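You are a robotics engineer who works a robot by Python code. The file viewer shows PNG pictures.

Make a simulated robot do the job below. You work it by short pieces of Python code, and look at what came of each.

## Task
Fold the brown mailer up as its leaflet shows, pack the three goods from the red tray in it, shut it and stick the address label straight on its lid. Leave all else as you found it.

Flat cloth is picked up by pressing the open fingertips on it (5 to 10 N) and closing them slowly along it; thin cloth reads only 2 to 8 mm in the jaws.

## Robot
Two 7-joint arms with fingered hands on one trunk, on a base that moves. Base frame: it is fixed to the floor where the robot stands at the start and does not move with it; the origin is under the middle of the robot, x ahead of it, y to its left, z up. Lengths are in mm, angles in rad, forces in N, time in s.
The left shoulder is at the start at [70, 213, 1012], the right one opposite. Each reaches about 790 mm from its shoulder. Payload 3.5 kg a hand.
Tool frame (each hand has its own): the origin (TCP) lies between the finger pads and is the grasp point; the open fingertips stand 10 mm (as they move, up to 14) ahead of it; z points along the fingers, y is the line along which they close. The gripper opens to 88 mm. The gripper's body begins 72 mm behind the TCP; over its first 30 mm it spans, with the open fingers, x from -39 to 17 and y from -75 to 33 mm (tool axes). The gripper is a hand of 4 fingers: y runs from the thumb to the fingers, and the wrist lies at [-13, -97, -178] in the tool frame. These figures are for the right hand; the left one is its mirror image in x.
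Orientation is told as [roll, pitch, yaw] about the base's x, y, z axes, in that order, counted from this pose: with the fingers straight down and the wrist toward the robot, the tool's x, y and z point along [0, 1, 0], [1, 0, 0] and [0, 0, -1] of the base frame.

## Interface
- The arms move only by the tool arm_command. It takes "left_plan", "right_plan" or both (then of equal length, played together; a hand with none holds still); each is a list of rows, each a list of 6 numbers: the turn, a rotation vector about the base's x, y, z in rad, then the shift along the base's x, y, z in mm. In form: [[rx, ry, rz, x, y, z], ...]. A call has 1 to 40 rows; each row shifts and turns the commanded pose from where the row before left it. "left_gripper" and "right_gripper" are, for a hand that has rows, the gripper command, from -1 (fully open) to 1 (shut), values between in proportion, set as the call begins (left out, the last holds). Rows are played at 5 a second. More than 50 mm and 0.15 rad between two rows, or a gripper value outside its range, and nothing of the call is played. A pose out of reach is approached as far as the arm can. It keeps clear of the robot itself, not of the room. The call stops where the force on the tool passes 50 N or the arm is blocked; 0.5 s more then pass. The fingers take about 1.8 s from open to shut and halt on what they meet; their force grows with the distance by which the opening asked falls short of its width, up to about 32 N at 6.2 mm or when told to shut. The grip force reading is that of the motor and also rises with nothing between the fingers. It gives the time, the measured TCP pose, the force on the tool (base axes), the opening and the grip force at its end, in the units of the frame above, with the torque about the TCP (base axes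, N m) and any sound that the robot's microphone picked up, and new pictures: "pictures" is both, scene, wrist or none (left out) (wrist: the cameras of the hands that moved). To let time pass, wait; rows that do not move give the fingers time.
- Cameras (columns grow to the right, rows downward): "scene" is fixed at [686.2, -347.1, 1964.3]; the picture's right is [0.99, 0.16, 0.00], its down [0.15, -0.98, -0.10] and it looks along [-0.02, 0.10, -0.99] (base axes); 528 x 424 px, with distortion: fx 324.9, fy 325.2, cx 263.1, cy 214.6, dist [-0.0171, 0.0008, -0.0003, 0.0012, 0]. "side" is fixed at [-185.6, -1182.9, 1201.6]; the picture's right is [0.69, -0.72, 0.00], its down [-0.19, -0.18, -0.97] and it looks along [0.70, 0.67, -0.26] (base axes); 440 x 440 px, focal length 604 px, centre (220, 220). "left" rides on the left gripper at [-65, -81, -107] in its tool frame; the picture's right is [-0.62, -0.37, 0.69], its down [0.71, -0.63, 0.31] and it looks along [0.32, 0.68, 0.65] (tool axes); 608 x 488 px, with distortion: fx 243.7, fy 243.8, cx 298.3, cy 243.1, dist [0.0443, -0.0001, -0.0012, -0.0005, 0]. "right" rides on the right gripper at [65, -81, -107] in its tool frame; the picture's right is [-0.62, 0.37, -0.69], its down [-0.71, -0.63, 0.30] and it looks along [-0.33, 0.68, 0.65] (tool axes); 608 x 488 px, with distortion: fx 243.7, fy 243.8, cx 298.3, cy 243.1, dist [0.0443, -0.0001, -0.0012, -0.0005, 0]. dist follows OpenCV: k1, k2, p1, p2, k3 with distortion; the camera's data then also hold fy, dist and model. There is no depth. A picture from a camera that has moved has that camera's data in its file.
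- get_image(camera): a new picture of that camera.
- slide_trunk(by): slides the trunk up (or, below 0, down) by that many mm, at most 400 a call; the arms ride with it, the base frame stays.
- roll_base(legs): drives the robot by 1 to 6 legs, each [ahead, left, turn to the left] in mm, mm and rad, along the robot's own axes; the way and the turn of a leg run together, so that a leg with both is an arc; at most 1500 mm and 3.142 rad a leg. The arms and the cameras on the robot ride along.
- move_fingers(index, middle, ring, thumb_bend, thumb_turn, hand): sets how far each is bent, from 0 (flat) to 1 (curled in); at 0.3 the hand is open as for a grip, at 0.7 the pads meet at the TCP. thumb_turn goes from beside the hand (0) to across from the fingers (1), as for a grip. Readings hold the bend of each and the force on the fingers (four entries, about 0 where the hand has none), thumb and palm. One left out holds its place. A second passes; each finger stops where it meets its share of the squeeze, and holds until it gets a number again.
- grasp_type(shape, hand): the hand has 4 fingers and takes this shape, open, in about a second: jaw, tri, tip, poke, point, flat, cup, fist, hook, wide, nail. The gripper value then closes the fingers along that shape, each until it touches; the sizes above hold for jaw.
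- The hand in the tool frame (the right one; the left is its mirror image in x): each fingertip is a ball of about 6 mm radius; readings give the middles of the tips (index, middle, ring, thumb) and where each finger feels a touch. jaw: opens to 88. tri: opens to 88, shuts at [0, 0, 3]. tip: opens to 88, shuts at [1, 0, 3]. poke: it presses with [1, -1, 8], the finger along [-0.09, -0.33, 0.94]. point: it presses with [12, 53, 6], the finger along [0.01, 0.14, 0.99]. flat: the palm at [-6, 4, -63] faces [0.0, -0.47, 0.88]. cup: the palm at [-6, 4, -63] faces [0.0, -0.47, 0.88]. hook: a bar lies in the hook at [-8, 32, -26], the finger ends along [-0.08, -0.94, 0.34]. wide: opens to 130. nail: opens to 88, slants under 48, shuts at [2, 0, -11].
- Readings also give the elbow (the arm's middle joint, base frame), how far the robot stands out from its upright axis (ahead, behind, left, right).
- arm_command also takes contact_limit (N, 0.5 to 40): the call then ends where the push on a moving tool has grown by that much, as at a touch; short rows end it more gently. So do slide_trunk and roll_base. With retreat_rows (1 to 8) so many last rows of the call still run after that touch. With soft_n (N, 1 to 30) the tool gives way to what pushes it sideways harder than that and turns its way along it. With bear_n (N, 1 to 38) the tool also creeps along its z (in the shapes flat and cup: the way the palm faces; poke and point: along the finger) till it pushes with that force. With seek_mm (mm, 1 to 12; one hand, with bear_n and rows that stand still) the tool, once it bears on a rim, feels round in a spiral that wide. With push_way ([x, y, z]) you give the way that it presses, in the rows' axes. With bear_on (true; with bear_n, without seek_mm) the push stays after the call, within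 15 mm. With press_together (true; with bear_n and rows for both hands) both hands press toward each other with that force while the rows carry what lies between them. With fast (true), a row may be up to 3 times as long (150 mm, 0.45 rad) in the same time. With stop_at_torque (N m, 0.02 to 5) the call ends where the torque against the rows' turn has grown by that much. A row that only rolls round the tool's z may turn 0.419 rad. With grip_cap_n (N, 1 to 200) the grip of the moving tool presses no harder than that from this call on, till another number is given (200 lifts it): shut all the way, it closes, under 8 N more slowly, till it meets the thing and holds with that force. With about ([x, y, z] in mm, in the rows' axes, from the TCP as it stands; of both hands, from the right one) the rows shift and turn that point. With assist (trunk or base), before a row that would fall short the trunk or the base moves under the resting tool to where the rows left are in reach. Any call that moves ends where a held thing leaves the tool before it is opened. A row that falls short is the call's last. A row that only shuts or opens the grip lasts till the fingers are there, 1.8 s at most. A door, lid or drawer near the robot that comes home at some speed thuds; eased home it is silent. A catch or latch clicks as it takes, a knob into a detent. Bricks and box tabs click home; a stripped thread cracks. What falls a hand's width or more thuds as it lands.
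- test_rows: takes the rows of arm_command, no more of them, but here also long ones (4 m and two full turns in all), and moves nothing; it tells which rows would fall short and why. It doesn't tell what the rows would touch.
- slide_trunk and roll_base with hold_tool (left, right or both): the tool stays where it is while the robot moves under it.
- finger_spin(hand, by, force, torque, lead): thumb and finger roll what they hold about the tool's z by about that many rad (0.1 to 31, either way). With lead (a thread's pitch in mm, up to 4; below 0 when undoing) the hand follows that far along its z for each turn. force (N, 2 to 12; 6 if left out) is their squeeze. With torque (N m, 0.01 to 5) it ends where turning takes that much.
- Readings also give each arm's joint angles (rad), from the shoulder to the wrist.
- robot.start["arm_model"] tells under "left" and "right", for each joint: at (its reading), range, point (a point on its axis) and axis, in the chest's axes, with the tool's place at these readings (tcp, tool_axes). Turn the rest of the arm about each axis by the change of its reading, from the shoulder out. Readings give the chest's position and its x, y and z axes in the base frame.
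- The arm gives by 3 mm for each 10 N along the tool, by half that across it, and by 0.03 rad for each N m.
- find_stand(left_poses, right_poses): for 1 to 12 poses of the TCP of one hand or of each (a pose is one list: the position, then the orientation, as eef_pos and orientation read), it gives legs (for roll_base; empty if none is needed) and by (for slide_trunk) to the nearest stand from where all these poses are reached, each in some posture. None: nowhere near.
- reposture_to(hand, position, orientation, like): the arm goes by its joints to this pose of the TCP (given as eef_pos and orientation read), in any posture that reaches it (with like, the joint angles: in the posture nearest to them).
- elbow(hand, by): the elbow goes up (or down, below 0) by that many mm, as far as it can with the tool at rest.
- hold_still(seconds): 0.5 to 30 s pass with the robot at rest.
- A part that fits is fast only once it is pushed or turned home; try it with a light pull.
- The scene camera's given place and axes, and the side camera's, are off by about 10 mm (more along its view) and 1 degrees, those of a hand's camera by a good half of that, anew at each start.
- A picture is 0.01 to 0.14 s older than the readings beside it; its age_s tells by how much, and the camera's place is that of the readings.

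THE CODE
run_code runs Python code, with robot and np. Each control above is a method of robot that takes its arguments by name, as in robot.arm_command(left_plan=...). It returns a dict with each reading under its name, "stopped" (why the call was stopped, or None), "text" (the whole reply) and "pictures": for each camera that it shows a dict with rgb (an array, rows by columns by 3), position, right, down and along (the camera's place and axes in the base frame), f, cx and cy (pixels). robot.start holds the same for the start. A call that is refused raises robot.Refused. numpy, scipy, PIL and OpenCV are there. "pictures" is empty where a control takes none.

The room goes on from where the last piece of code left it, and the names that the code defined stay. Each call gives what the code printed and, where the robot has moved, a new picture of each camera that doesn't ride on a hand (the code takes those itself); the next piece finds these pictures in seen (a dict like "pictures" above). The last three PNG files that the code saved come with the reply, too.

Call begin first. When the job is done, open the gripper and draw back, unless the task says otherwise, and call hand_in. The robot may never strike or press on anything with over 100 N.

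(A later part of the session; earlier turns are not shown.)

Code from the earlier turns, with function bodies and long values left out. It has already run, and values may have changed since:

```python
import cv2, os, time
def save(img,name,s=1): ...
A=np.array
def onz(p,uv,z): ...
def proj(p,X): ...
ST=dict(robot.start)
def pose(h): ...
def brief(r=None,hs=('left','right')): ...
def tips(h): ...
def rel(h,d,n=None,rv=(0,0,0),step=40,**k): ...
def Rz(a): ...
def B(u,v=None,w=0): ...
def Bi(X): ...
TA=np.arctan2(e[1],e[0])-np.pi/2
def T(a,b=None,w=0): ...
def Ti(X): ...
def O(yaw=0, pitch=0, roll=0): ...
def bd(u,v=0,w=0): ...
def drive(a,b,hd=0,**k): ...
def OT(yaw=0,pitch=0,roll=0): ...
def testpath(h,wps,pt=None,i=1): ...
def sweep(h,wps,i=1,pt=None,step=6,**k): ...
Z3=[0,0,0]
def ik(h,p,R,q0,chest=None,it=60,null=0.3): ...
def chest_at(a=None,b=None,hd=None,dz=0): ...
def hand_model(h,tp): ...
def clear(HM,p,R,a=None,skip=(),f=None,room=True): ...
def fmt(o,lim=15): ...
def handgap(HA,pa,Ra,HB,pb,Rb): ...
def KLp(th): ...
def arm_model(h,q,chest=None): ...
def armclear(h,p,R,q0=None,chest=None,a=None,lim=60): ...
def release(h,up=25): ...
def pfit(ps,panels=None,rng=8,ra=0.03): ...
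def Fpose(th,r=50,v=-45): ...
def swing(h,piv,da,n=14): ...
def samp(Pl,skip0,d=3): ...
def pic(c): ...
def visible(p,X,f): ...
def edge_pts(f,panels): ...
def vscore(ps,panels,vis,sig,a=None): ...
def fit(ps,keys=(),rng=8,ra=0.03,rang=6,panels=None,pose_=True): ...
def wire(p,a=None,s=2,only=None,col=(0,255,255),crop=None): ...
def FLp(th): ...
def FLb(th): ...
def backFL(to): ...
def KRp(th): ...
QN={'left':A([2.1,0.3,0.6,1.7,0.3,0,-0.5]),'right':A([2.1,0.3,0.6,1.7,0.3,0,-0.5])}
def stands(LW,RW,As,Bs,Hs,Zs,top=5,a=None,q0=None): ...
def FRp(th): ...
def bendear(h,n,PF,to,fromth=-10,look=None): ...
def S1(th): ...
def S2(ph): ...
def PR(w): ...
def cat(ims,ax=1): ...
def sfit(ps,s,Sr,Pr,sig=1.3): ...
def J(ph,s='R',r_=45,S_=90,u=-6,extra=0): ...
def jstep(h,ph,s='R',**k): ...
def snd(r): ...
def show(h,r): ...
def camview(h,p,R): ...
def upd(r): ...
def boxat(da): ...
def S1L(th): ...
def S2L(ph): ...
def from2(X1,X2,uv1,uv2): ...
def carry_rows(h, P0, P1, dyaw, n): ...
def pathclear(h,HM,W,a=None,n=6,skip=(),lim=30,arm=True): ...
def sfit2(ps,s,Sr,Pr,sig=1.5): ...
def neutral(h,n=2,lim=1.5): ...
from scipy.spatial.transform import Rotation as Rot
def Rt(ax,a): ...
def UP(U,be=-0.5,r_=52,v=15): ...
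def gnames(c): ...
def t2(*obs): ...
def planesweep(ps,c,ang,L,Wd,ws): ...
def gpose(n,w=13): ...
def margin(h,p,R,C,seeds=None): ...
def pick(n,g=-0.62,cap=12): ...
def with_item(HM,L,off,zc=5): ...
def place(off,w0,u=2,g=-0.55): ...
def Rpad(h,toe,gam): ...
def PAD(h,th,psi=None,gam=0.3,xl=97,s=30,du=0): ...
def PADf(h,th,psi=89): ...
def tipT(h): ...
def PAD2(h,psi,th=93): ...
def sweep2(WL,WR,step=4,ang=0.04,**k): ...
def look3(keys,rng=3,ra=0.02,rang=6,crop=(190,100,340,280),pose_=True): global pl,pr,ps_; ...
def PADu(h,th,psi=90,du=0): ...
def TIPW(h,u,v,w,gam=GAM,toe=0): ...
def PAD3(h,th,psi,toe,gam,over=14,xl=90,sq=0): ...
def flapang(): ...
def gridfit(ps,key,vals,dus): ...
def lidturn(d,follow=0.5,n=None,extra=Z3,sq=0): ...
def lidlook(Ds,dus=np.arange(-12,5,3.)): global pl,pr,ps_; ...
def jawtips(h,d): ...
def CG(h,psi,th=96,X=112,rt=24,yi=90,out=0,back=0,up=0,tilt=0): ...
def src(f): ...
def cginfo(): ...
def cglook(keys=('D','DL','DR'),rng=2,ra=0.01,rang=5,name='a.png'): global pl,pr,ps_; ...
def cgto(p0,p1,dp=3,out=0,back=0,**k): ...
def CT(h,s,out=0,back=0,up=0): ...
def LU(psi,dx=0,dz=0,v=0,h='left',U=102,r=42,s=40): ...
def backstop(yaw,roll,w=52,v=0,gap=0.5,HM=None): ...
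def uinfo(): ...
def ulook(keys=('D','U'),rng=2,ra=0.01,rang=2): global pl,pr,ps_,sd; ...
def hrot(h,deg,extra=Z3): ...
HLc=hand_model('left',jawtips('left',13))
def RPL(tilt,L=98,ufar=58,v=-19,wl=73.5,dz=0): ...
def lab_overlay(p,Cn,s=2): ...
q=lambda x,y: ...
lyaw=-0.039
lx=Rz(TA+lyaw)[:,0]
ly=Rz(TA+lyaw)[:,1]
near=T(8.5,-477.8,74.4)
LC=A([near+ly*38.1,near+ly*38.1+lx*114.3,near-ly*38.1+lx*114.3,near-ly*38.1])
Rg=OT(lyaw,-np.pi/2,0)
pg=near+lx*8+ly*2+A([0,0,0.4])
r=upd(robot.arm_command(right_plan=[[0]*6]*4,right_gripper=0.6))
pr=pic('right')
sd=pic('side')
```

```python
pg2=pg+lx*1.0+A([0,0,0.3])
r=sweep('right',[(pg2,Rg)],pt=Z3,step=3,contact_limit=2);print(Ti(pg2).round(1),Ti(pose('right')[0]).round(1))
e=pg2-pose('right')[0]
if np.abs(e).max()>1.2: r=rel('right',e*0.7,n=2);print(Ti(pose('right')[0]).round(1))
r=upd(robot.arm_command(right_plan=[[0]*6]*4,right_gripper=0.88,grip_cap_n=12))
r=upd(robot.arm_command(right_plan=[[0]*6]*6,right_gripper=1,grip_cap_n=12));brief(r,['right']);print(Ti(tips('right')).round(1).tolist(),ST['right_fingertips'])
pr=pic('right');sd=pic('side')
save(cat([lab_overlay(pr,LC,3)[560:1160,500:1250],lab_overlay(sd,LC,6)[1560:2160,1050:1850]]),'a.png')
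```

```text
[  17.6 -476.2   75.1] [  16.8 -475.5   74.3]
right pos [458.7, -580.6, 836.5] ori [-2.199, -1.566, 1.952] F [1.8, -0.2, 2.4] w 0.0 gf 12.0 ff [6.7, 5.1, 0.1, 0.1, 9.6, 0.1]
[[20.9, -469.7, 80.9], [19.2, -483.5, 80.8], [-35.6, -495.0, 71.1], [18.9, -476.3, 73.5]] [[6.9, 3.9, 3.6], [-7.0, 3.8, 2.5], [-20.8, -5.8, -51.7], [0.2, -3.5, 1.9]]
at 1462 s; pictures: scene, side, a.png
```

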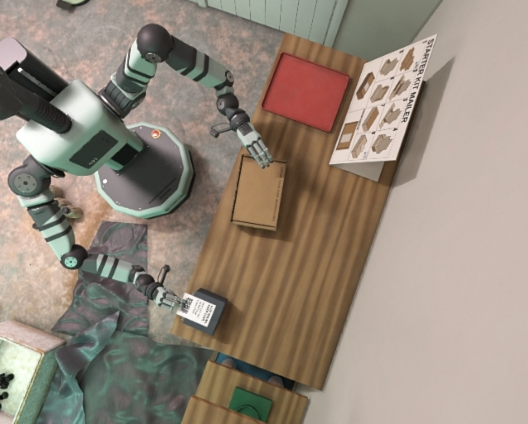

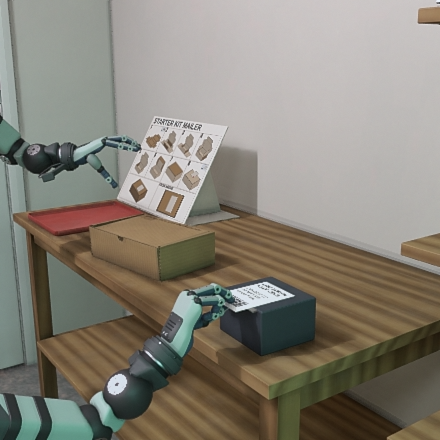

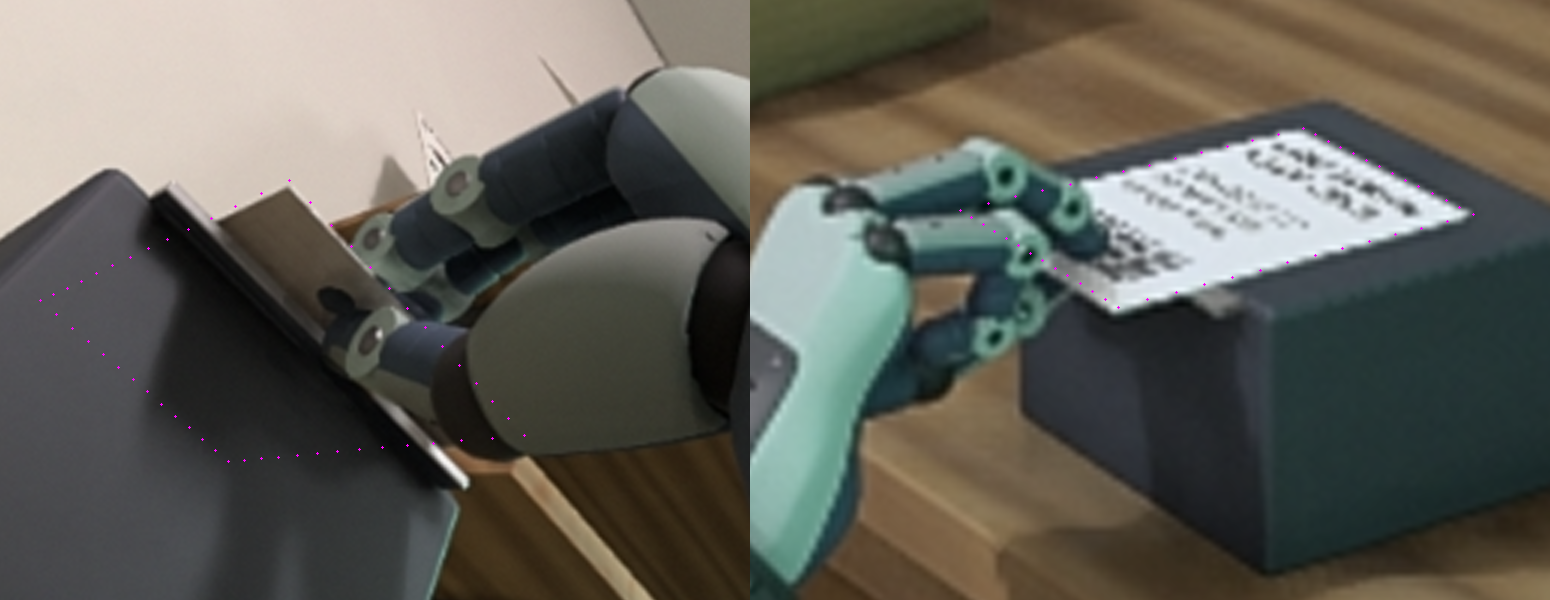

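```python
p_g,R_g=pose('right');LT=(LC-p_g)@R_g;print(LT.round(1))
for k in range(4):
    r=rel('right',-lx*3+A([0,0,1.0]),n=3,contact_limit=6)
    print(Ti(pose('right')[0]).round(1),(A(ST['right_force'])@Rz(TA)).round(1),ST['right_finger forces'],r['stopped'])
    if r['stopped']: break
pr=pic('right');sd=pic('side')
def LCn(): p,R=pose('right');return p+LT@R.T
save(cat([lab_overlay(pr,LCn(),3)[460:1160,400:1200],lab_overlay(sd,LCn(),6)[1460:2160,1050:1850]]),'a.png')
```

```text
[[ 36.4  -2.4  -8.6]
 [ 36.8  -2.8 105.7]
 [-39.4  -3.1 106. ]
 [-39.8  -2.7  -8.3]]
[  17.1 -474.4   75.4] [ 5.9 -1.4  1.5] [6.3, 4.4, 0.1, 0.1, 9.1, 0.0] None
[  14.2 -475.8   76.3] [ 8.8 -0.   0.7] [5.7, 3.7, 0.0, 0.0, 8.9, 0.0] None
[   8.2 -475.7   78.4] [ 0.2 -0.5  0.3] [6.5, 4.3, 0.1, 0.1, 10.3, 0.0] None
[   5.  -475.9   76.2] [0.2 0.6 0.7] [6.1, 4.4, 0.1, 0.0, 10.4, 0.0] None
at 1466 s; pictures: scene, side, a.png
```

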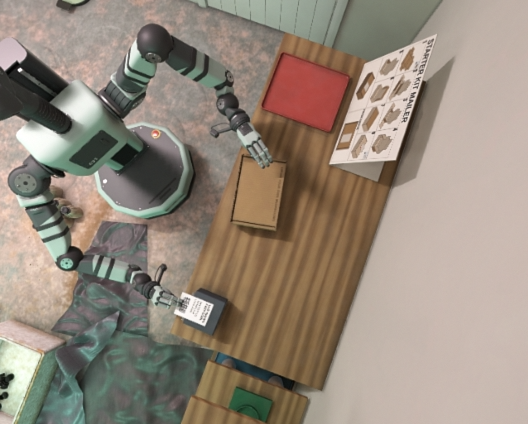

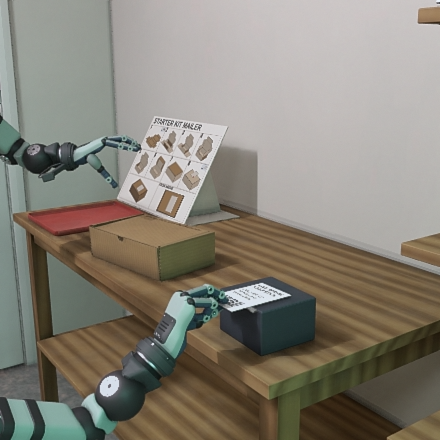

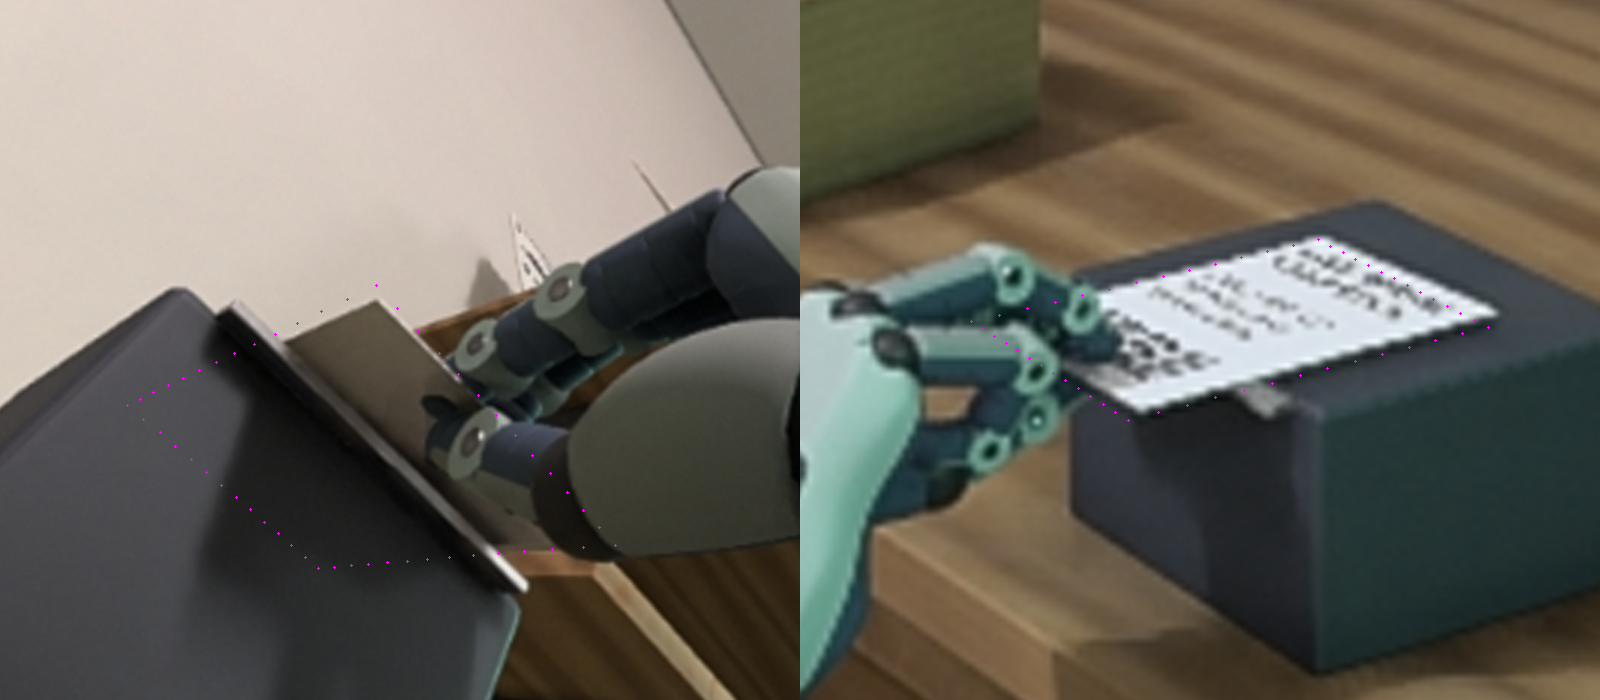

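```python
r=rel('right',A([0,0,25.]),n=8);brief(r,['right']);print(ST['right_fingertips'])
pr=pic('right');sd=pic('side');ps_=pic('scene')
save(lab_overlay(pr,LCn(),3)[400:1300,200:1300],'a.png');save(cat([lab_overlay(sd,LCn(),7)[1750:2400,1250:2150],lab_overlay(ps_,LCn(),8)[2150:2800,1200:1850]]),'b.png')
```

```text
right pos [447.8, -577.9, 862.7] ori [-1.527, -1.568, 1.283] F [0.3, 0.4, -0.1] w 0.0 gf 12.5 ff [5.5, 5.0, 0.0, 0.0, 10.8, 0.0]
[[7.4, 3.2, 3.8], [-6.1, 3.4, 2.7], [-20.5, -4.4, -55.3], [-0.1, -5.0, 2.1]]
at 1468 s; pictures: scene, side, a.png, b.png
```

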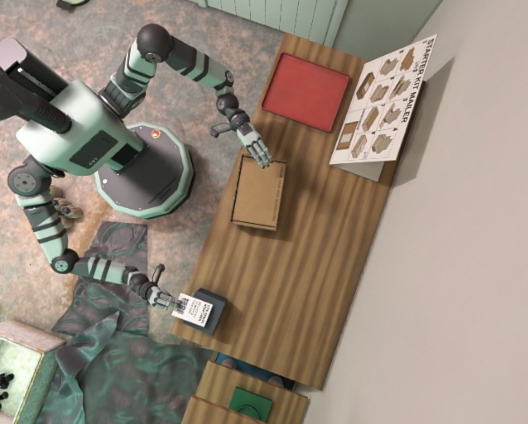

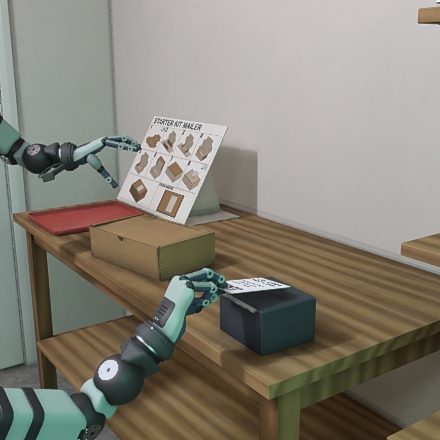

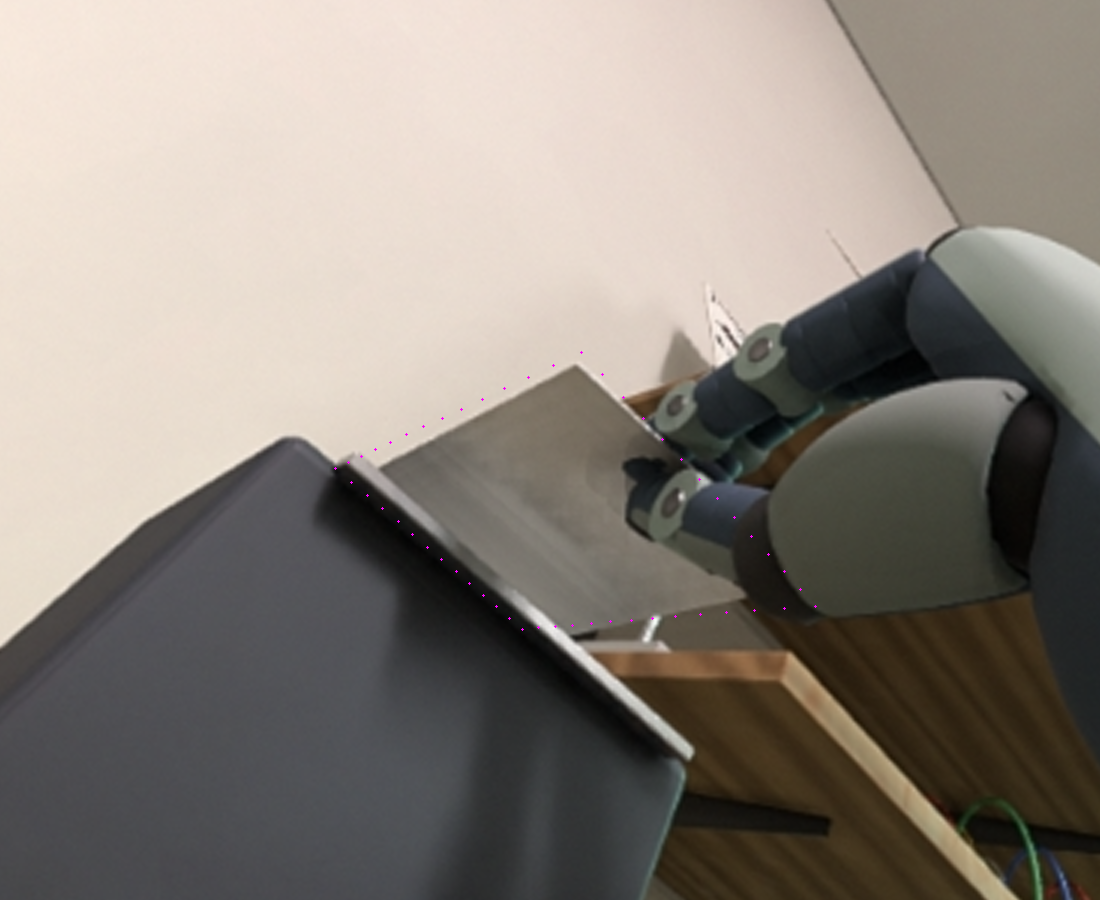

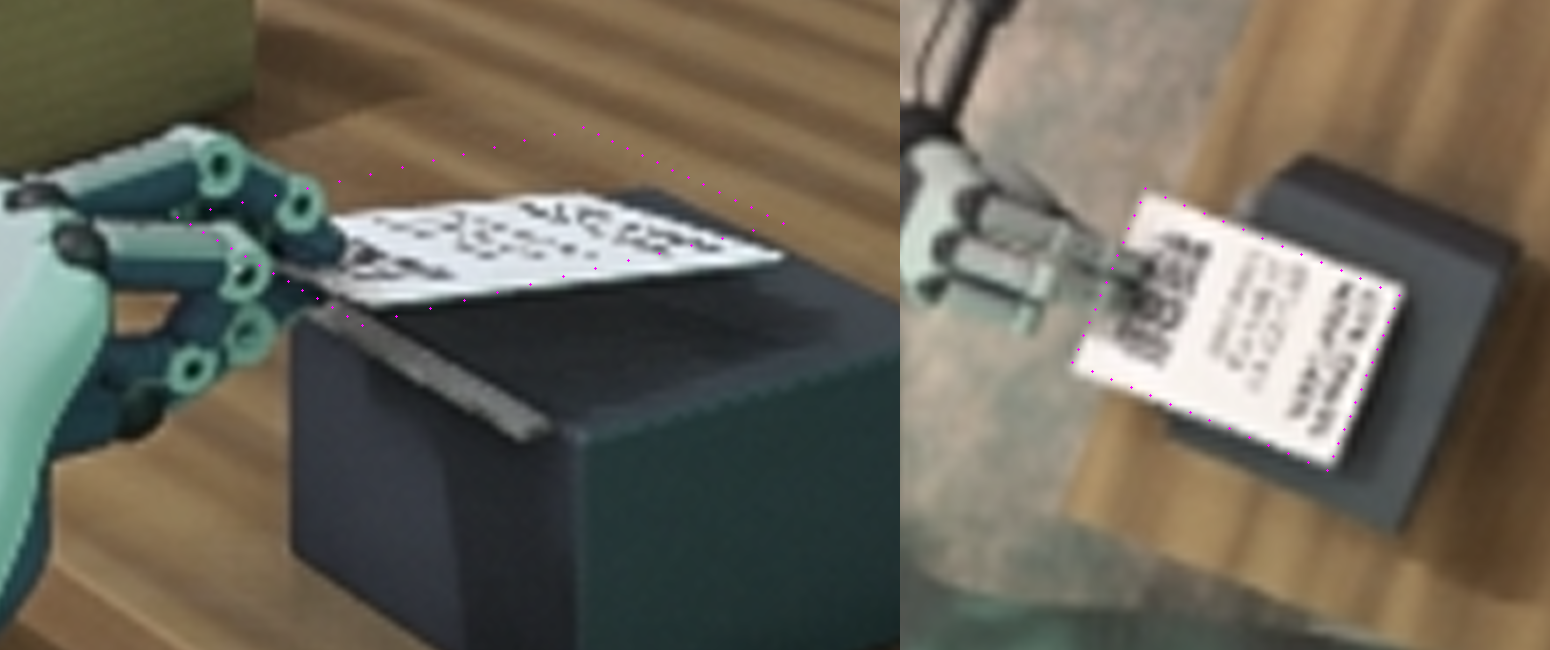

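```python
r=rel('right',A([0,0,40.])-lx*20,n=10);pr0=pic('right')
r=upd(robot.hold_still(seconds=4));brief(r,['right']);print(ST['right_fingertips'])
pr=pic('right');sd=pic('side');ps_=pic('scene')
save(cat([lab_overlay(pr0,LCn(),3)[700:1150,450:1050],lab_overlay(pr,LCn(),3)[700:1150,450:1050]]),'a.png');save(cat([lab_overlay(sd,LCn(),7)[1650:2300,1150:2050],lab_overlay(ps_,LCn(),8)[2150:2800,1100:1750]]),'b.png')
```

```text
right pos [428.7, -574.8, 902.8] ori [-1.637, -1.569, 1.393] F [-0.7, 0.7, 0.7] w 0.0 gf 12.0 ff [6.2, 4.6, 0.1, 0.1, 10.8, 0.1]
[[7.8, 1.7, 2.6], [-7.7, 3.7, 2.1], [-20.5, -4.4, -55.3], [-0.5, -5.4, 1.6]]
at 1474 s; pictures: scene, side, a.png, b.png
```

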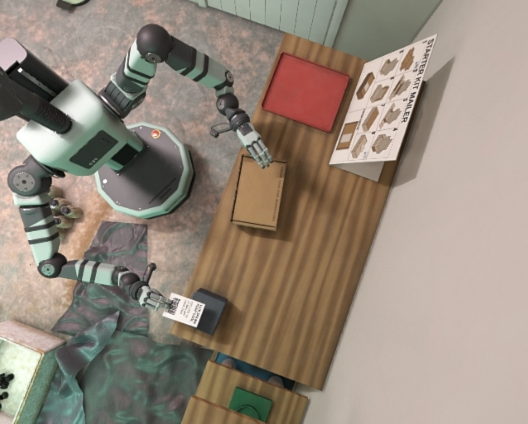

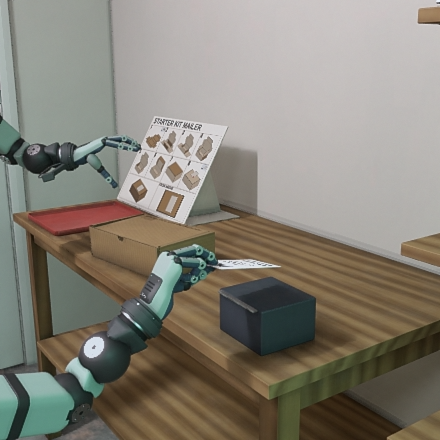

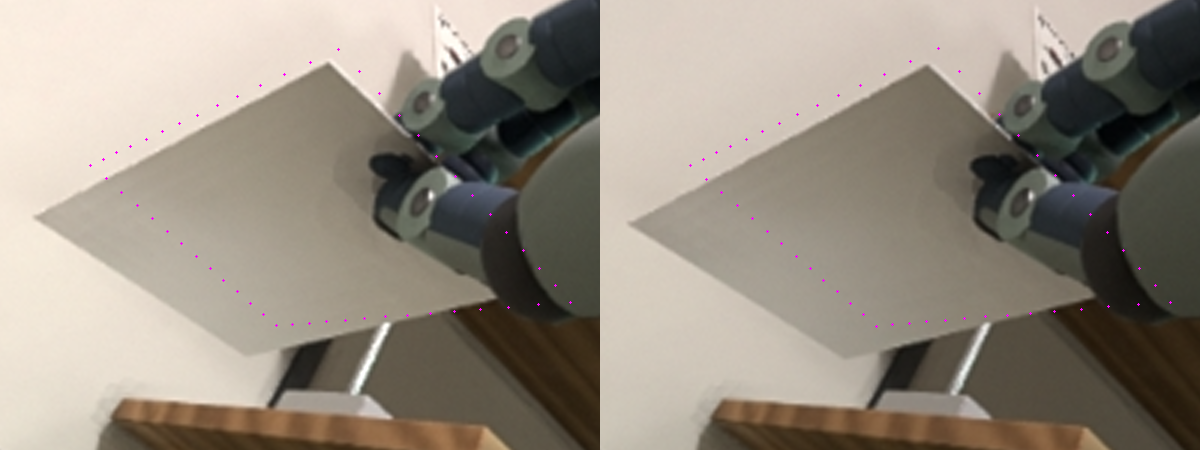

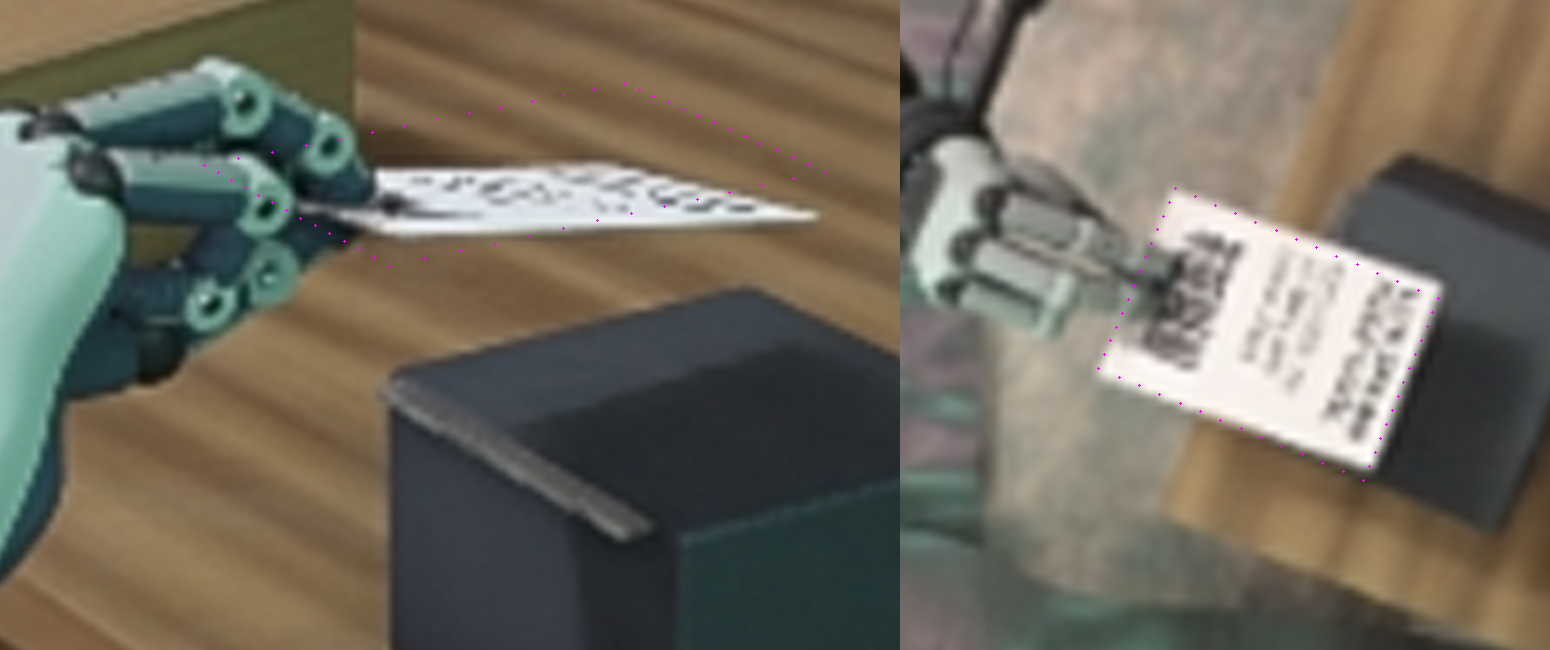

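```python
from scipy.optimize import least_squares
from scipy.ndimage import map_coordinates,gaussian_filter
LL=A([[38.1,0,0],[38.1,0,114.3],[-38.1,0,114.3],[-38.1,0,0.]])   # label frame: x left, y up, z along; origin near-edge middle
def Lw(x,pR=None):
    p,R=pR or pose('right');Rl_=R@Rot.from_rotvec(x[3:]).as_matrix();return p+R@x[:3],Rl_
def Lc(x,pR=None): o,Rl_=Lw(x,pR);return o+LL@Rl_.T
obs=[(pr,0,(258.7,254.7)),(pr,1,(159,307.3)),(pr,2,(231.3,352.3)),(sd,1,(251.3,258.7)),(sd,2,(281,266)),(sd,3,(219.9,269)),(ps_,0,(171.1,292.1)),(ps_,1,(204.9,303.9)),(ps_,2,(196.6,327.3)),(ps_,3,(161.8,315.6))]
res=least_squares(lambda x:np.concatenate([proj(p,Lc(x)[i])-A(uv) for p,i,uv in obs]),[0,0,-6,0.1,0,0]);XL=res.x;print(XL.round(3),res.fun.round(1))
def edgefit(ps,corners,x0,free,iters=5,srch=(6,4,3,2,2),prior=None,occl=True):
    x=A(x0,float).copy();G=[gaussian_filter(p['rgb'].astype(float),(0.7,0.7,0)) for p in ps]
    ts=np.linspace(0.06,0.94,16)
    def pts(x):
        C=corners(x);return np.concatenate([C[i]+ts[:,None]*(C[(i+1)%4]-C[i]) for i in range(4)]),np.concatenate([np.tile(C[(i+1)%4]-C[i],(len(ts),1)) for i in range(4)])
    for it in range(iters):
        X,Dv=pts(x);M=[]
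        for p,g in zip(ps,G):
            uv=proj(p,X);t=proj(p,X+Dv*0.01)-uv;n=np.c_[-t[:,1],t[:,0]];n/=np.linalg.norm(n,axis=1)[:,None]
            o=A(p['position']);v=X-o;L_=np.linalg.norm(v,axis=1);v=v/L_[:,None];ok=(v@A(p['along'])>0.3)
            if occl:
                S=p['sph'];tt=(S[None,:,:3]-o)@v[:,:,None];tt=tt[...,0];dd=np.linalg.norm(o+v[:,None]*tt[...,None]-S[None,:,:3],axis=2)
                ok&=~((dd<S[None,:,3]+3)&(tt>15)&(tt<L_[:,None]+12)).any(1)
            hh,ww=g.shape[:2];ok&=(uv[:,0]>8)&(uv[:,0]<ww-8)&(uv[:,1]>8)&(uv[:,1]<hh-8)
            sr=srch[it]*(1 if p['hand'] in('left','right') else 0.5);s=np.arange(-sr,sr+.01,0.125)
            def smp(ss): Q=uv[:,None]+n[:,None]*ss[None,:,None];return np.stack([map_coordinates(g[...,c],[Q[...,1],Q[...,0]],order=3 if False else 1) for c in range(3)],-1)
            gr=np.linalg.norm(smp(s+0.7)-smp(s-0.7),axis=2);k=gr.argmax(1);ok&=(gr.max(1)>10)&(k>0)&(k<len(s)-1)
            M.append((p,ok,uv+n*s[k][:,None],n))
        def fun(y):
            z=x.copy();z[free]=y;X,_=pts(z)
            return np.concatenate([((proj(p,X)-q_)*n).sum(1)[ok] for p,ok,q_,n in M])
        rr=least_squares(fun,x[free],loss='soft_l1',f_scale=0.5,x_scale=np.where(np.abs(A(free))<3,1,0.01) if len(x)==6 else 1);x[free]=rr.x
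    print('edgefit',x.round(3),'n',[int(m[1].sum()) for m in M],'rms',np.sqrt((rr.fun**2).mean()).round(2));return x
XL2=edgefit([pr,sd,ps_],Lc,XL,[0,1,2,3,4,5])
print(np.degrees(XL2[3:]).round(1))
save(lab_overlay(pr,Lc(XL2),3)[700:1150,450:1050],'a.png');save(cat([lab_overlay(sd,Lc(XL2),7)[1650:2300,1150:2050],lab_overlay(ps_,Lc(XL2),8)[2150:2800,1100:1750]]),'b.png')
```

```text
[-1.688 -2.2   -7.138  0.15   0.031 -0.123] [ 0.2 -0.2 -0.4 -0.3  0.8 -0.3  0.3  0.5  0.2  0.4  0.9  0.5  0.6 -0.4  0.4 -0.2 -0.3 -0.4  0.4 -0.7]
edgefit [-2.133 -1.261 -5.989  0.16   0.029 -0.114] n [45, 43, 55] rms 0.35
[ 9.1  1.6 -6.5]
at 1474 s; pictures: a.png, b.png
```

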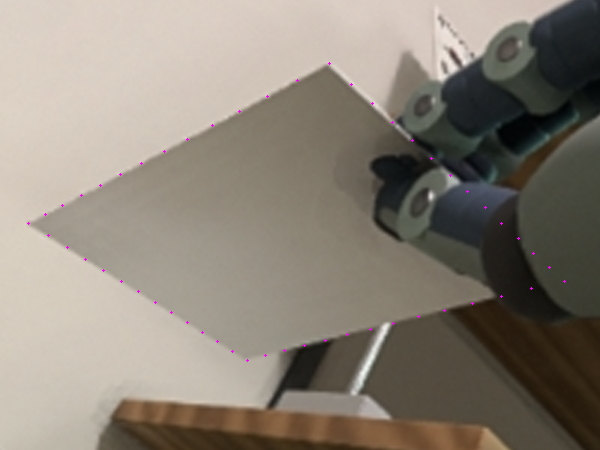

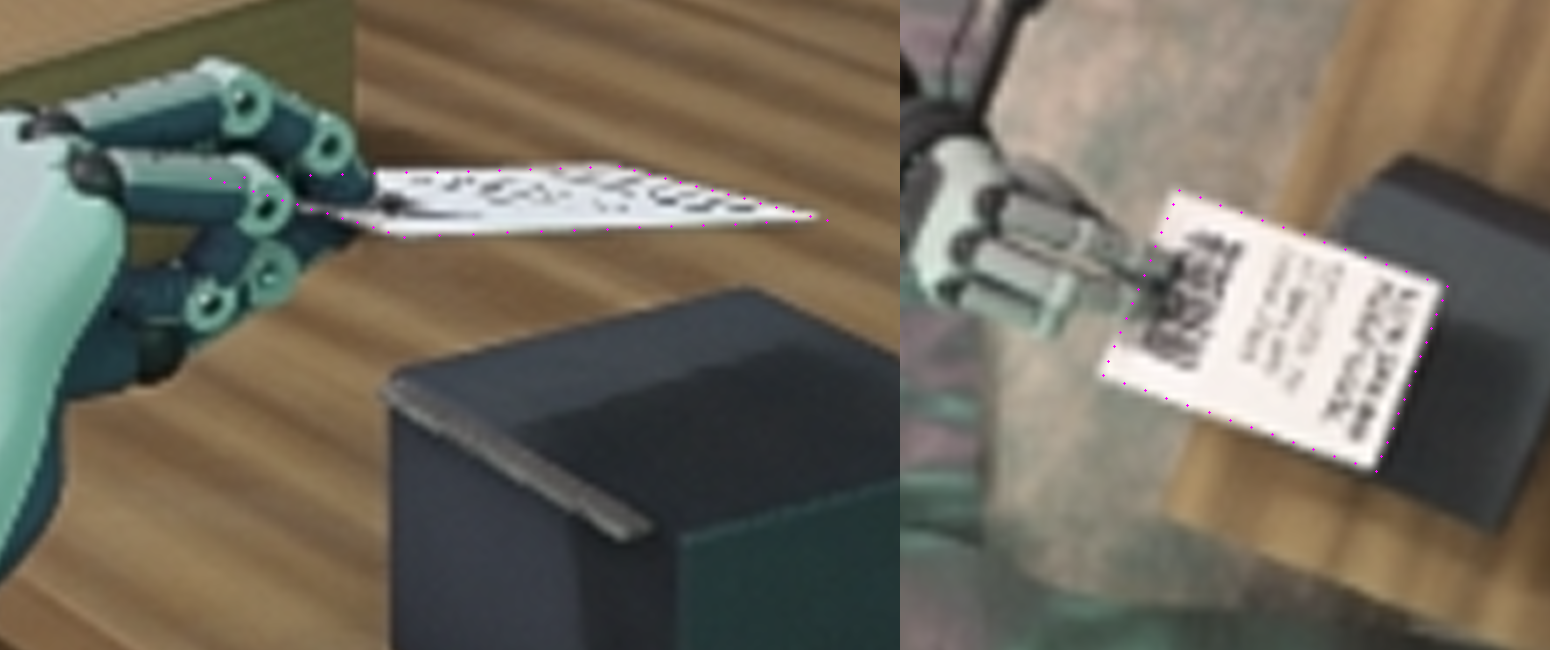

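```python
XL=XL2
def RPL(tilt,ufar=59,v=-19,wl=74.0,dz=0,x=None):
    x=XL if x is None else x
    Rlab=O(0,-np.pi/2+np.radians(tilt),0);o=B(ufar,v,wl+dz)-Rlab[:,2]*114.3
    R=Rlab@Rot.from_rotvec(x[3:]).as_matrix().T;return o-R@x[:3],R
tp=A(ST['right_fingertips']);HRt=hand_model('right',tp);tp2=tp.copy();tp2[:2,1]+=6;tp2[3,1]-=5;HRt2=hand_model('right',tp2)
for tilt in(17,19,21,23):
    p,R=RPL(tilt);print(tilt,Bi(p).round(),fmt(clear(HRt,p,R),30),'|',fmt(clear(HRt2,p,R),30))
pR,RR=RPL(21)
Rl=O(-1.1,0,-0.05);pL=B(44,-19,84)
print(handgap(HLc,pL,Rl,HRt,pR,RR))
LWp=[(pL+A([0,0,60]),Rl),(pL,Rl)]
RWp=[(pR+A([0,0,40]),RR),(pR,RR),(pR+bd(-45,0,0),RR)]
out=stands(LWp,RWp,[-520,-480,-440],[40,110,180],[-0.45,-0.3,-0.15],[0,50],top=10,q0={'left':QN['left'],'right':A(ST['right_joint angles'])})
```

```text
17 [-44. -17. 108.] F:6(th) D:12(th) U:12(th) | F:3(th) D:8(th) U:8(th)
19 [-43. -17. 112.] F:11(th) D:17(th) U:17(th) | F:8(th) D:13(th) U:13(th)
21 [-41. -17. 115.] F:15(th) D:21(th) U:21(th) | F:13(th) D:18(th) U:18(th)
23 [-40. -17. 119.] F:19(th) D:26(th) U:26(th) | F:18(th) D:22(th) U:22(th)
(47, np.str_('cam'), np.str_('f0'))
0.45 (-480, 180, -0.45, 0, {'left': np.float64(0.45), 'right': np.float64(0.47)}, 75) {'left': array([ 2.2,  0.1,  0.6,  0.8,  0.4, -0.8, -0.6]), 'right': array([ 1.3,  0.5,  1.5,  1.8, -0.8,  0.5, -2.1])}
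0.44 (-480, 180, -0.45, 50, {'left': np.float64(0.5), 'right': np.float64(0.44)}, 75) {'left': array([ 2.2,  0.1,  0.6,  0.9,  0.4, -0.7, -0.7]), 'right': array([ 1.2,  0.5,  1.5,  1.7, -0.9,  0.4, -2.1])}
0.42 (-440, 180, -0.45, 50, {'left': np.float64(0.56), 'right': np.float64(0.42)}, 75) {'left': array([ 2.3,  0.2,  0.7,  1.2,  0.4, -0.5, -0.6]), 'right': array([ 1.1,  0.6,  1.5,  1.9, -1. ,  0.4, -2.3])}
0.41 (-520, 110, -0.45, 0, {'left': np.float64(0.59), 'right': np.float64(0.41)}, 75) {'left': array([ 2.2,  0.2,  0.5,  0.8,  0.3, -0.9, -0.7]), 'right': array([ 1.3,  0.2,  1.5,  1.6, -0.9,  0.6, -2.1])}
0.41 (-520, 180, -0.45, 50, {'left': np.float64(0.41), 'right': np.float64(0.46)}, 75) {'left': array([ 2. ,  0. ,  0.5,  0.6,  0.2, -0.9, -0.6]), 'right': array([ 1.2,  0.4,  1.5,  1.5, -0.9,  0.4, -2. ])}
0.41 (-440, 180, -0.45, 0, {'left': np.float64(0.52), 'right': np.float64(0.41)}, 75) {'left': array([ 2.4,  0.1,  0.7,  1.1,  0.5, -0.7, -0.6]), 'right': array([ 1.3,  0.6,  1.5,  2. , -0.9,  0.5, -2.2])}
0.4 (-520, 110, -0.45, 50, {'left': np.float64(0.64), 'right': np.float64(0.4)}, 75) {'left': array([ 2.2,  0.2,  0.5,  0.9,  0.3, -0.7, -0.8]), 'right': array([ 1.2,  0.2,  1.5,  1.5, -0.9,  0.5, -2.2])}
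0.38 (-480, 110, -0.45, 0, {'left': np.float64(0.59), 'right': np.float64(0.38)}, 75) {'left': array([ 2.4,  0.3,  0.6,  1.1,  0.4, -0.7, -0.7]), 'right': array([ 1.3,  0.3,  1.5,  1.8, -1. ,  0.6, -2.3])}
0.38 (-480, 110, -0.45, 50, {'left': np.float64(0.65), 'right': np.float64(0.38)}, 75) {'left': array([ 2.3,  0.3,  0.6,  1.2,  0.4, -0.6, -0.7]), 'right': array([ 1.1,  0.3,  1.5,  1.7, -1. ,  0.5, -2.3])}
0.37 (-440, 110, -0.45, 50, {'left': np.float64(0.57), 'right': np.float64(0.37)}, 75) {'left': array([ 2.4,  0.4,  0.6,  1.4,  0.4, -0.5, -0.7]), 'right': array([ 1. ,  0.4,  1.6,  1.9, -1. ,  0.5, -2.5])}
at 1474 s; pictures: none, as the robot has not moved
```

```python
for uv in((228,17),(250,24),(273,31),(200,8)): print(Ti(onz(ps_,uv,0.)).round())
print('left elbow',Ti(ST['left_elbow']).round(),'right elbow',Ti(ST['right_elbow']).round())
C=chest_at(-490,170,-0.45,0)
for w in LWp:
    q_,e,m,pts=ik('left',w[0],w[1],ST['left_joint angles'],C);print(q_.round(2),round(e),round(m,2),Ti(pts[3]).round())
for w in RWp:
    q_,e,m,pts=ik('right',w[0],w[1],ST['right_joint angles'],C);print(q_.round(2),round(e),round(m,2),Ti(pts[3]).round(),fmt(clear(arm_model('right',q_,C),np.zeros(3),np.eye(3)),90))
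```

```text
[-506. 1094. -759.]
[-356. 1097. -759.]
[-201. 1103. -759.]
[-698. 1090. -760.]
left elbow [-245.  198.  398.] right elbow [-466. -513.   67.]
[ 2.26 -0.    0.17  0.81 -0.23 -0.86 -0.17] 0 0.4 [-111.  221.  323.]
[ 2.23  0.02  0.23  0.96 -0.11 -0.69 -0.3 ] 0 0.42 [-104.  224.  316.]
[ 1.39  0.45  1.4   1.72 -0.9   0.56 -2.03] 0 0.57 [-313. -261.  105.] 
[ 1.26  0.43  1.44  1.68 -0.94  0.46 -2.1 ] 0 0.53 [-317. -253.   70.] table:75(j5)
[ 1.17  0.54  1.5   1.89 -0.96  0.45 -2.25] 0 0.51 [-349. -273.   53.]
at 1474 s; pictures: none, as the robot has not moved
```

```python
r=drive(-490,170,-0.45);brief(r,['right']);print({h:Ti(pose(h)[0]).round() for h in('left','right')},ST['right_fingertips'])
pr=pic('right');sd=pic('side');ps_=pic('scene')
XL=edgefit([pr,sd,ps_],Lc,XL,[0,1,2,3,4,5],srch=(10,6,4,3,2));print(np.degrees(XL[3:]).round(1))
save(lab_overlay(pr,Lc(XL),2),'a.png')
W=[RPL(12,dz=55),RPL(19,dz=22)]
pathclear('right',HRt,W,lim=50);testpath('right',W,pt=Z3)
```

```text
robot (array([-486.5,  167.1]), np.float64(-0.459)) None
right pos [538.8, -388.5, 903.1] ori [-1.401, -1.569, 1.147] F [0.8, -0.4, 0.9] w 0.0 gf 12.3 ff [6.2, 4.6, 0.0, 0.0, 10.8, 0.0]
{'left': array([178., 244., 210.]), 'right': array([  57., -272.,  144.])} [[7.8, 1.7, 2.6], [-7.7, 3.7, 2.1], [-20.5, -4.4, -55.3], [-0.5, -5.4, 1.6]]
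edgefit [-2.67  -2.182 -7.933  0.151  0.029 -0.117] n [47, 46, 55] rms 0.45
[ 8.7  1.7 -6.7]
0 [-45. -17. 155.] F:45(th) | err 0 m 0.48
1 [-41. -17. 134.] F:31(th) U:37(th) D:37(th) | err 0 m 0.49
right every row is in reach
at 1476 s; pictures: scene, side, a.png
```

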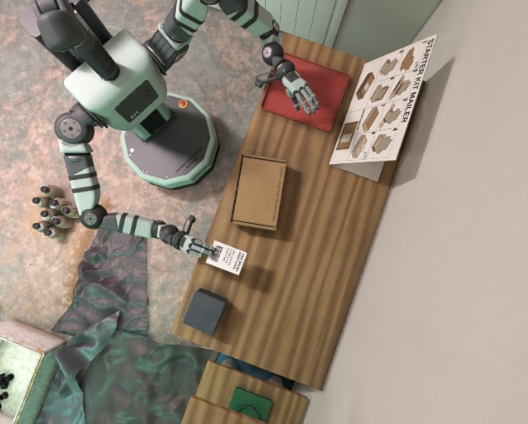

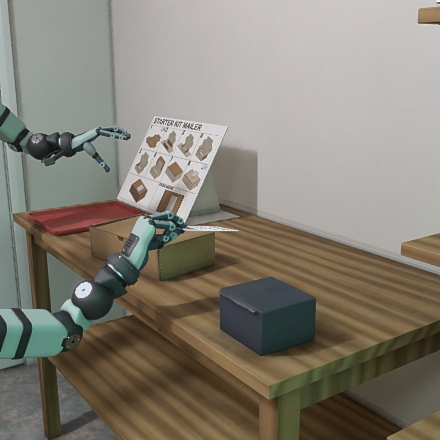

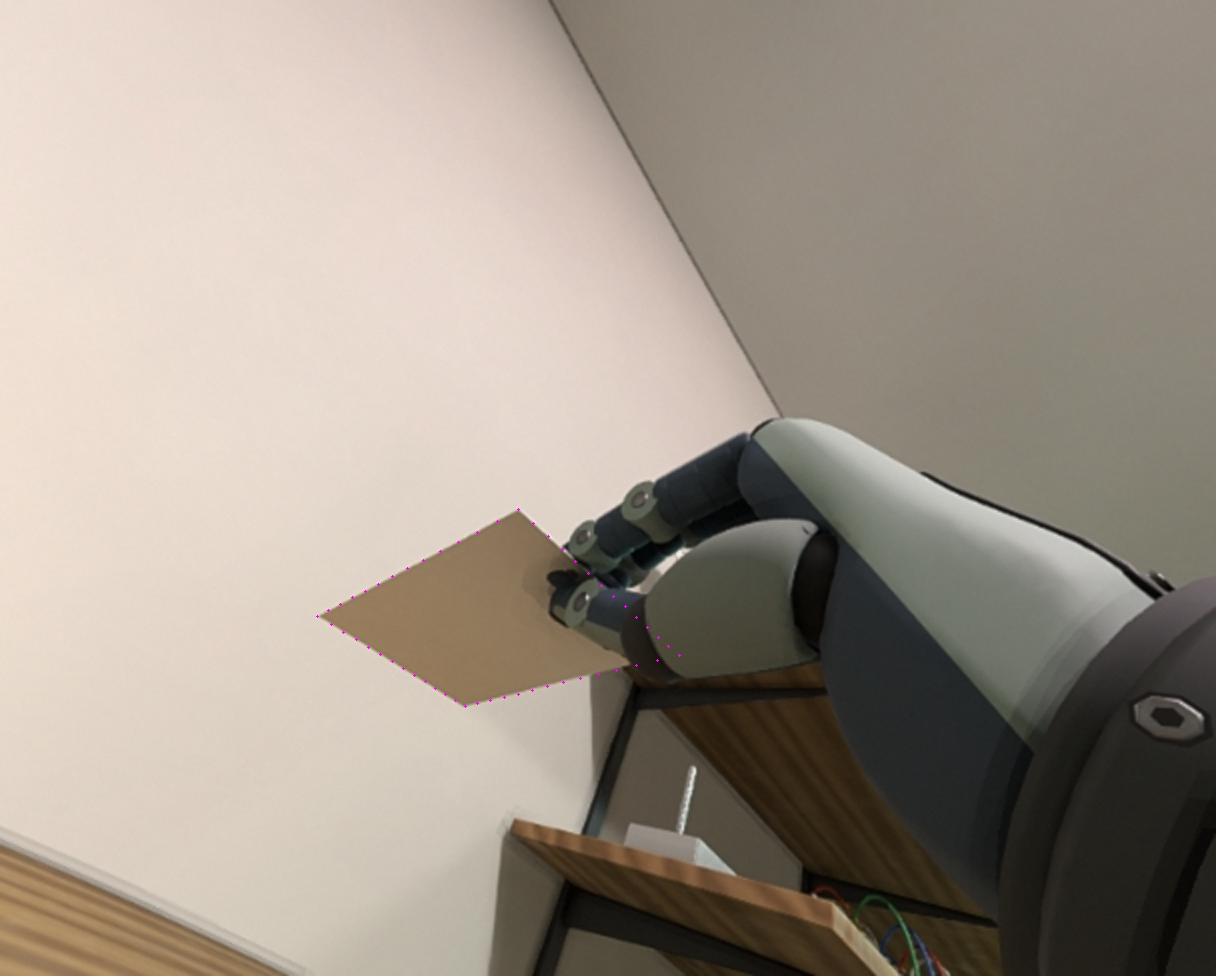

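```python
Hm=cv2.getPerspectiveTransform(np.float32([(252,147),(402,371),(283,448),(127,224)]),np.float32([(78.5,123),(78.5,-123),(-78.5,-123),(-78.5,123)]))
print(cv2.perspectiveTransform(np.float32([[(216,316),(302,258),(343,323),(261,381)]]),Hm).round(1))
r=sweep('right',W,pt=Z3,step=12);brief(r,['right'])
r=upd(robot.grasp_type(shape='tri',hand='left'))
Rl=O(-1.1,0,-0.05)
WL=[(B(60,120,215),O(-0.9,-0.3,0)),(B(46,-19,160),Rl)]
HLt=hand_model('left',A([[-6,0.7,3.2],[9,0.3,2.4],[21,-5,-54],[0,-3,1]]))
pathclear('left',HLt,WL,lim=60);ok=testpath('left',WL,pt=Z3)
print([handgap(HLt,*w,HRt,*pose('right')) for w in WL])
```

```text
[[[-56.5  12.1]
  [ 56.3  15. ]
  [ 53.8 -55.4]
  [-56.5 -59.8]]]
right pos [614.0, -178.3, 894.0] ori [0.53, -1.36, -0.61] F [0.6, 0.0, 0.9] w 0.0 gf 12.2 ff [6.1, 5.1, 0.1, 0.1, 11.2, 0.0]
0 [ 60. 120. 215.]  | err 0 m 0.14
1 [ 46. -19. 160.]  | err 0 m 0.25
left every row is in reach
[(160, np.str_('t0'), np.str_('f0')), (69, np.str_('t0'), np.str_('t1'))]
at 1482 s; pictures: scene, side
```

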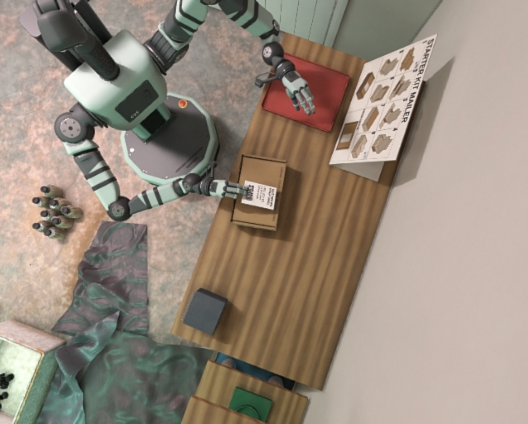

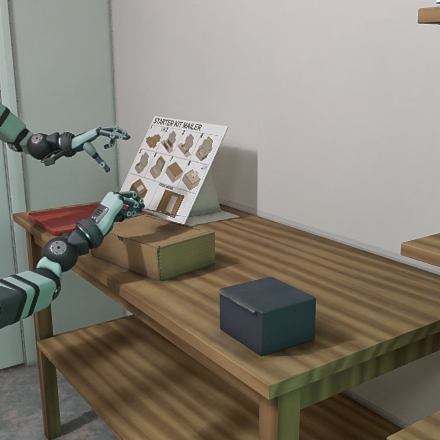

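```python
r=sweep('left',WL,pt=Z3,step=20,left_gripper=0.95);brief(r)
pl=pic('left');pr=pic('right');sd=pic('side');ps_=pic('scene')
fit([ps_,sd,pr,pl],['D'],rng=2,ra=0.015,rang=1)
XL=edgefit([pl,pr,sd,ps_],Lc,XL,[0,1,2,3,4,5],srch=(8,6,4,3,2));print(np.degrees(XL[3:]).round(1));print(Bi(Lc(XL)).round(1))
def both_ov(p,C,s):
    im=wire(p,s=s,only=['D','F','K','SL','SR','TL','TR'])
    for i in range(4):
        for t in np.linspace(0,1,20):
            q_=(proj(p,C[i]*(1-t)+C[(i+1)%4]*t)+0.5)*s-0.5
            if np.abs(q_).max()<9000: cv2.circle(im,(int(round(q_[0])),int(round(q_[1]))),1,(255,0,255),-1)
    return im
save(both_ov(pl,Lc(XL),2.2),'a.png');save(both_ov(pr,Lc(XL),2),'b.png');save(cat([both_ov(ps_,Lc(XL),7)[980:1680,1500:2150],both_ov(sd,Lc(XL),6)[1050:1750,450:1380]]),'c.png')
```

```text
left pos [698.9, -184.3, 921.4] ori [-0.048, 0.002, -1.132] F [-0.2, 0.5, -0.7] w 1.4 gf 0.0 ff [0.0, 0.0, 0.0, 0.0, 0.0, 0.1]
right pos [613.2, -178.8, 895.2] ori [0.533, -1.361, -0.616] F [-0.1, -0.1, 0.4] w 0.0 gf 12.3 ff [6.1, 5.1, 0.0, 0.0, 11.1, 0.0]
shift [ 0.08  -0.175  0.001] pose [123.543 -28.085   0.175] {'D': 92.6} score 147.7
edgefit [-2.608 -0.913 -8.629  0.184  0.036 -0.098] n [52, 44, 29, 37] rms 0.53
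[10.5  2.1 -5.6]
[[-48.9  19.1 136.9]
 [ 58.   19.7  96.4]
 [ 57.8 -56.5  94.8]
 [-49.1 -57.  135.3]]
at 1487 s; pictures: scene, side, a.png, b.png, c.png
```

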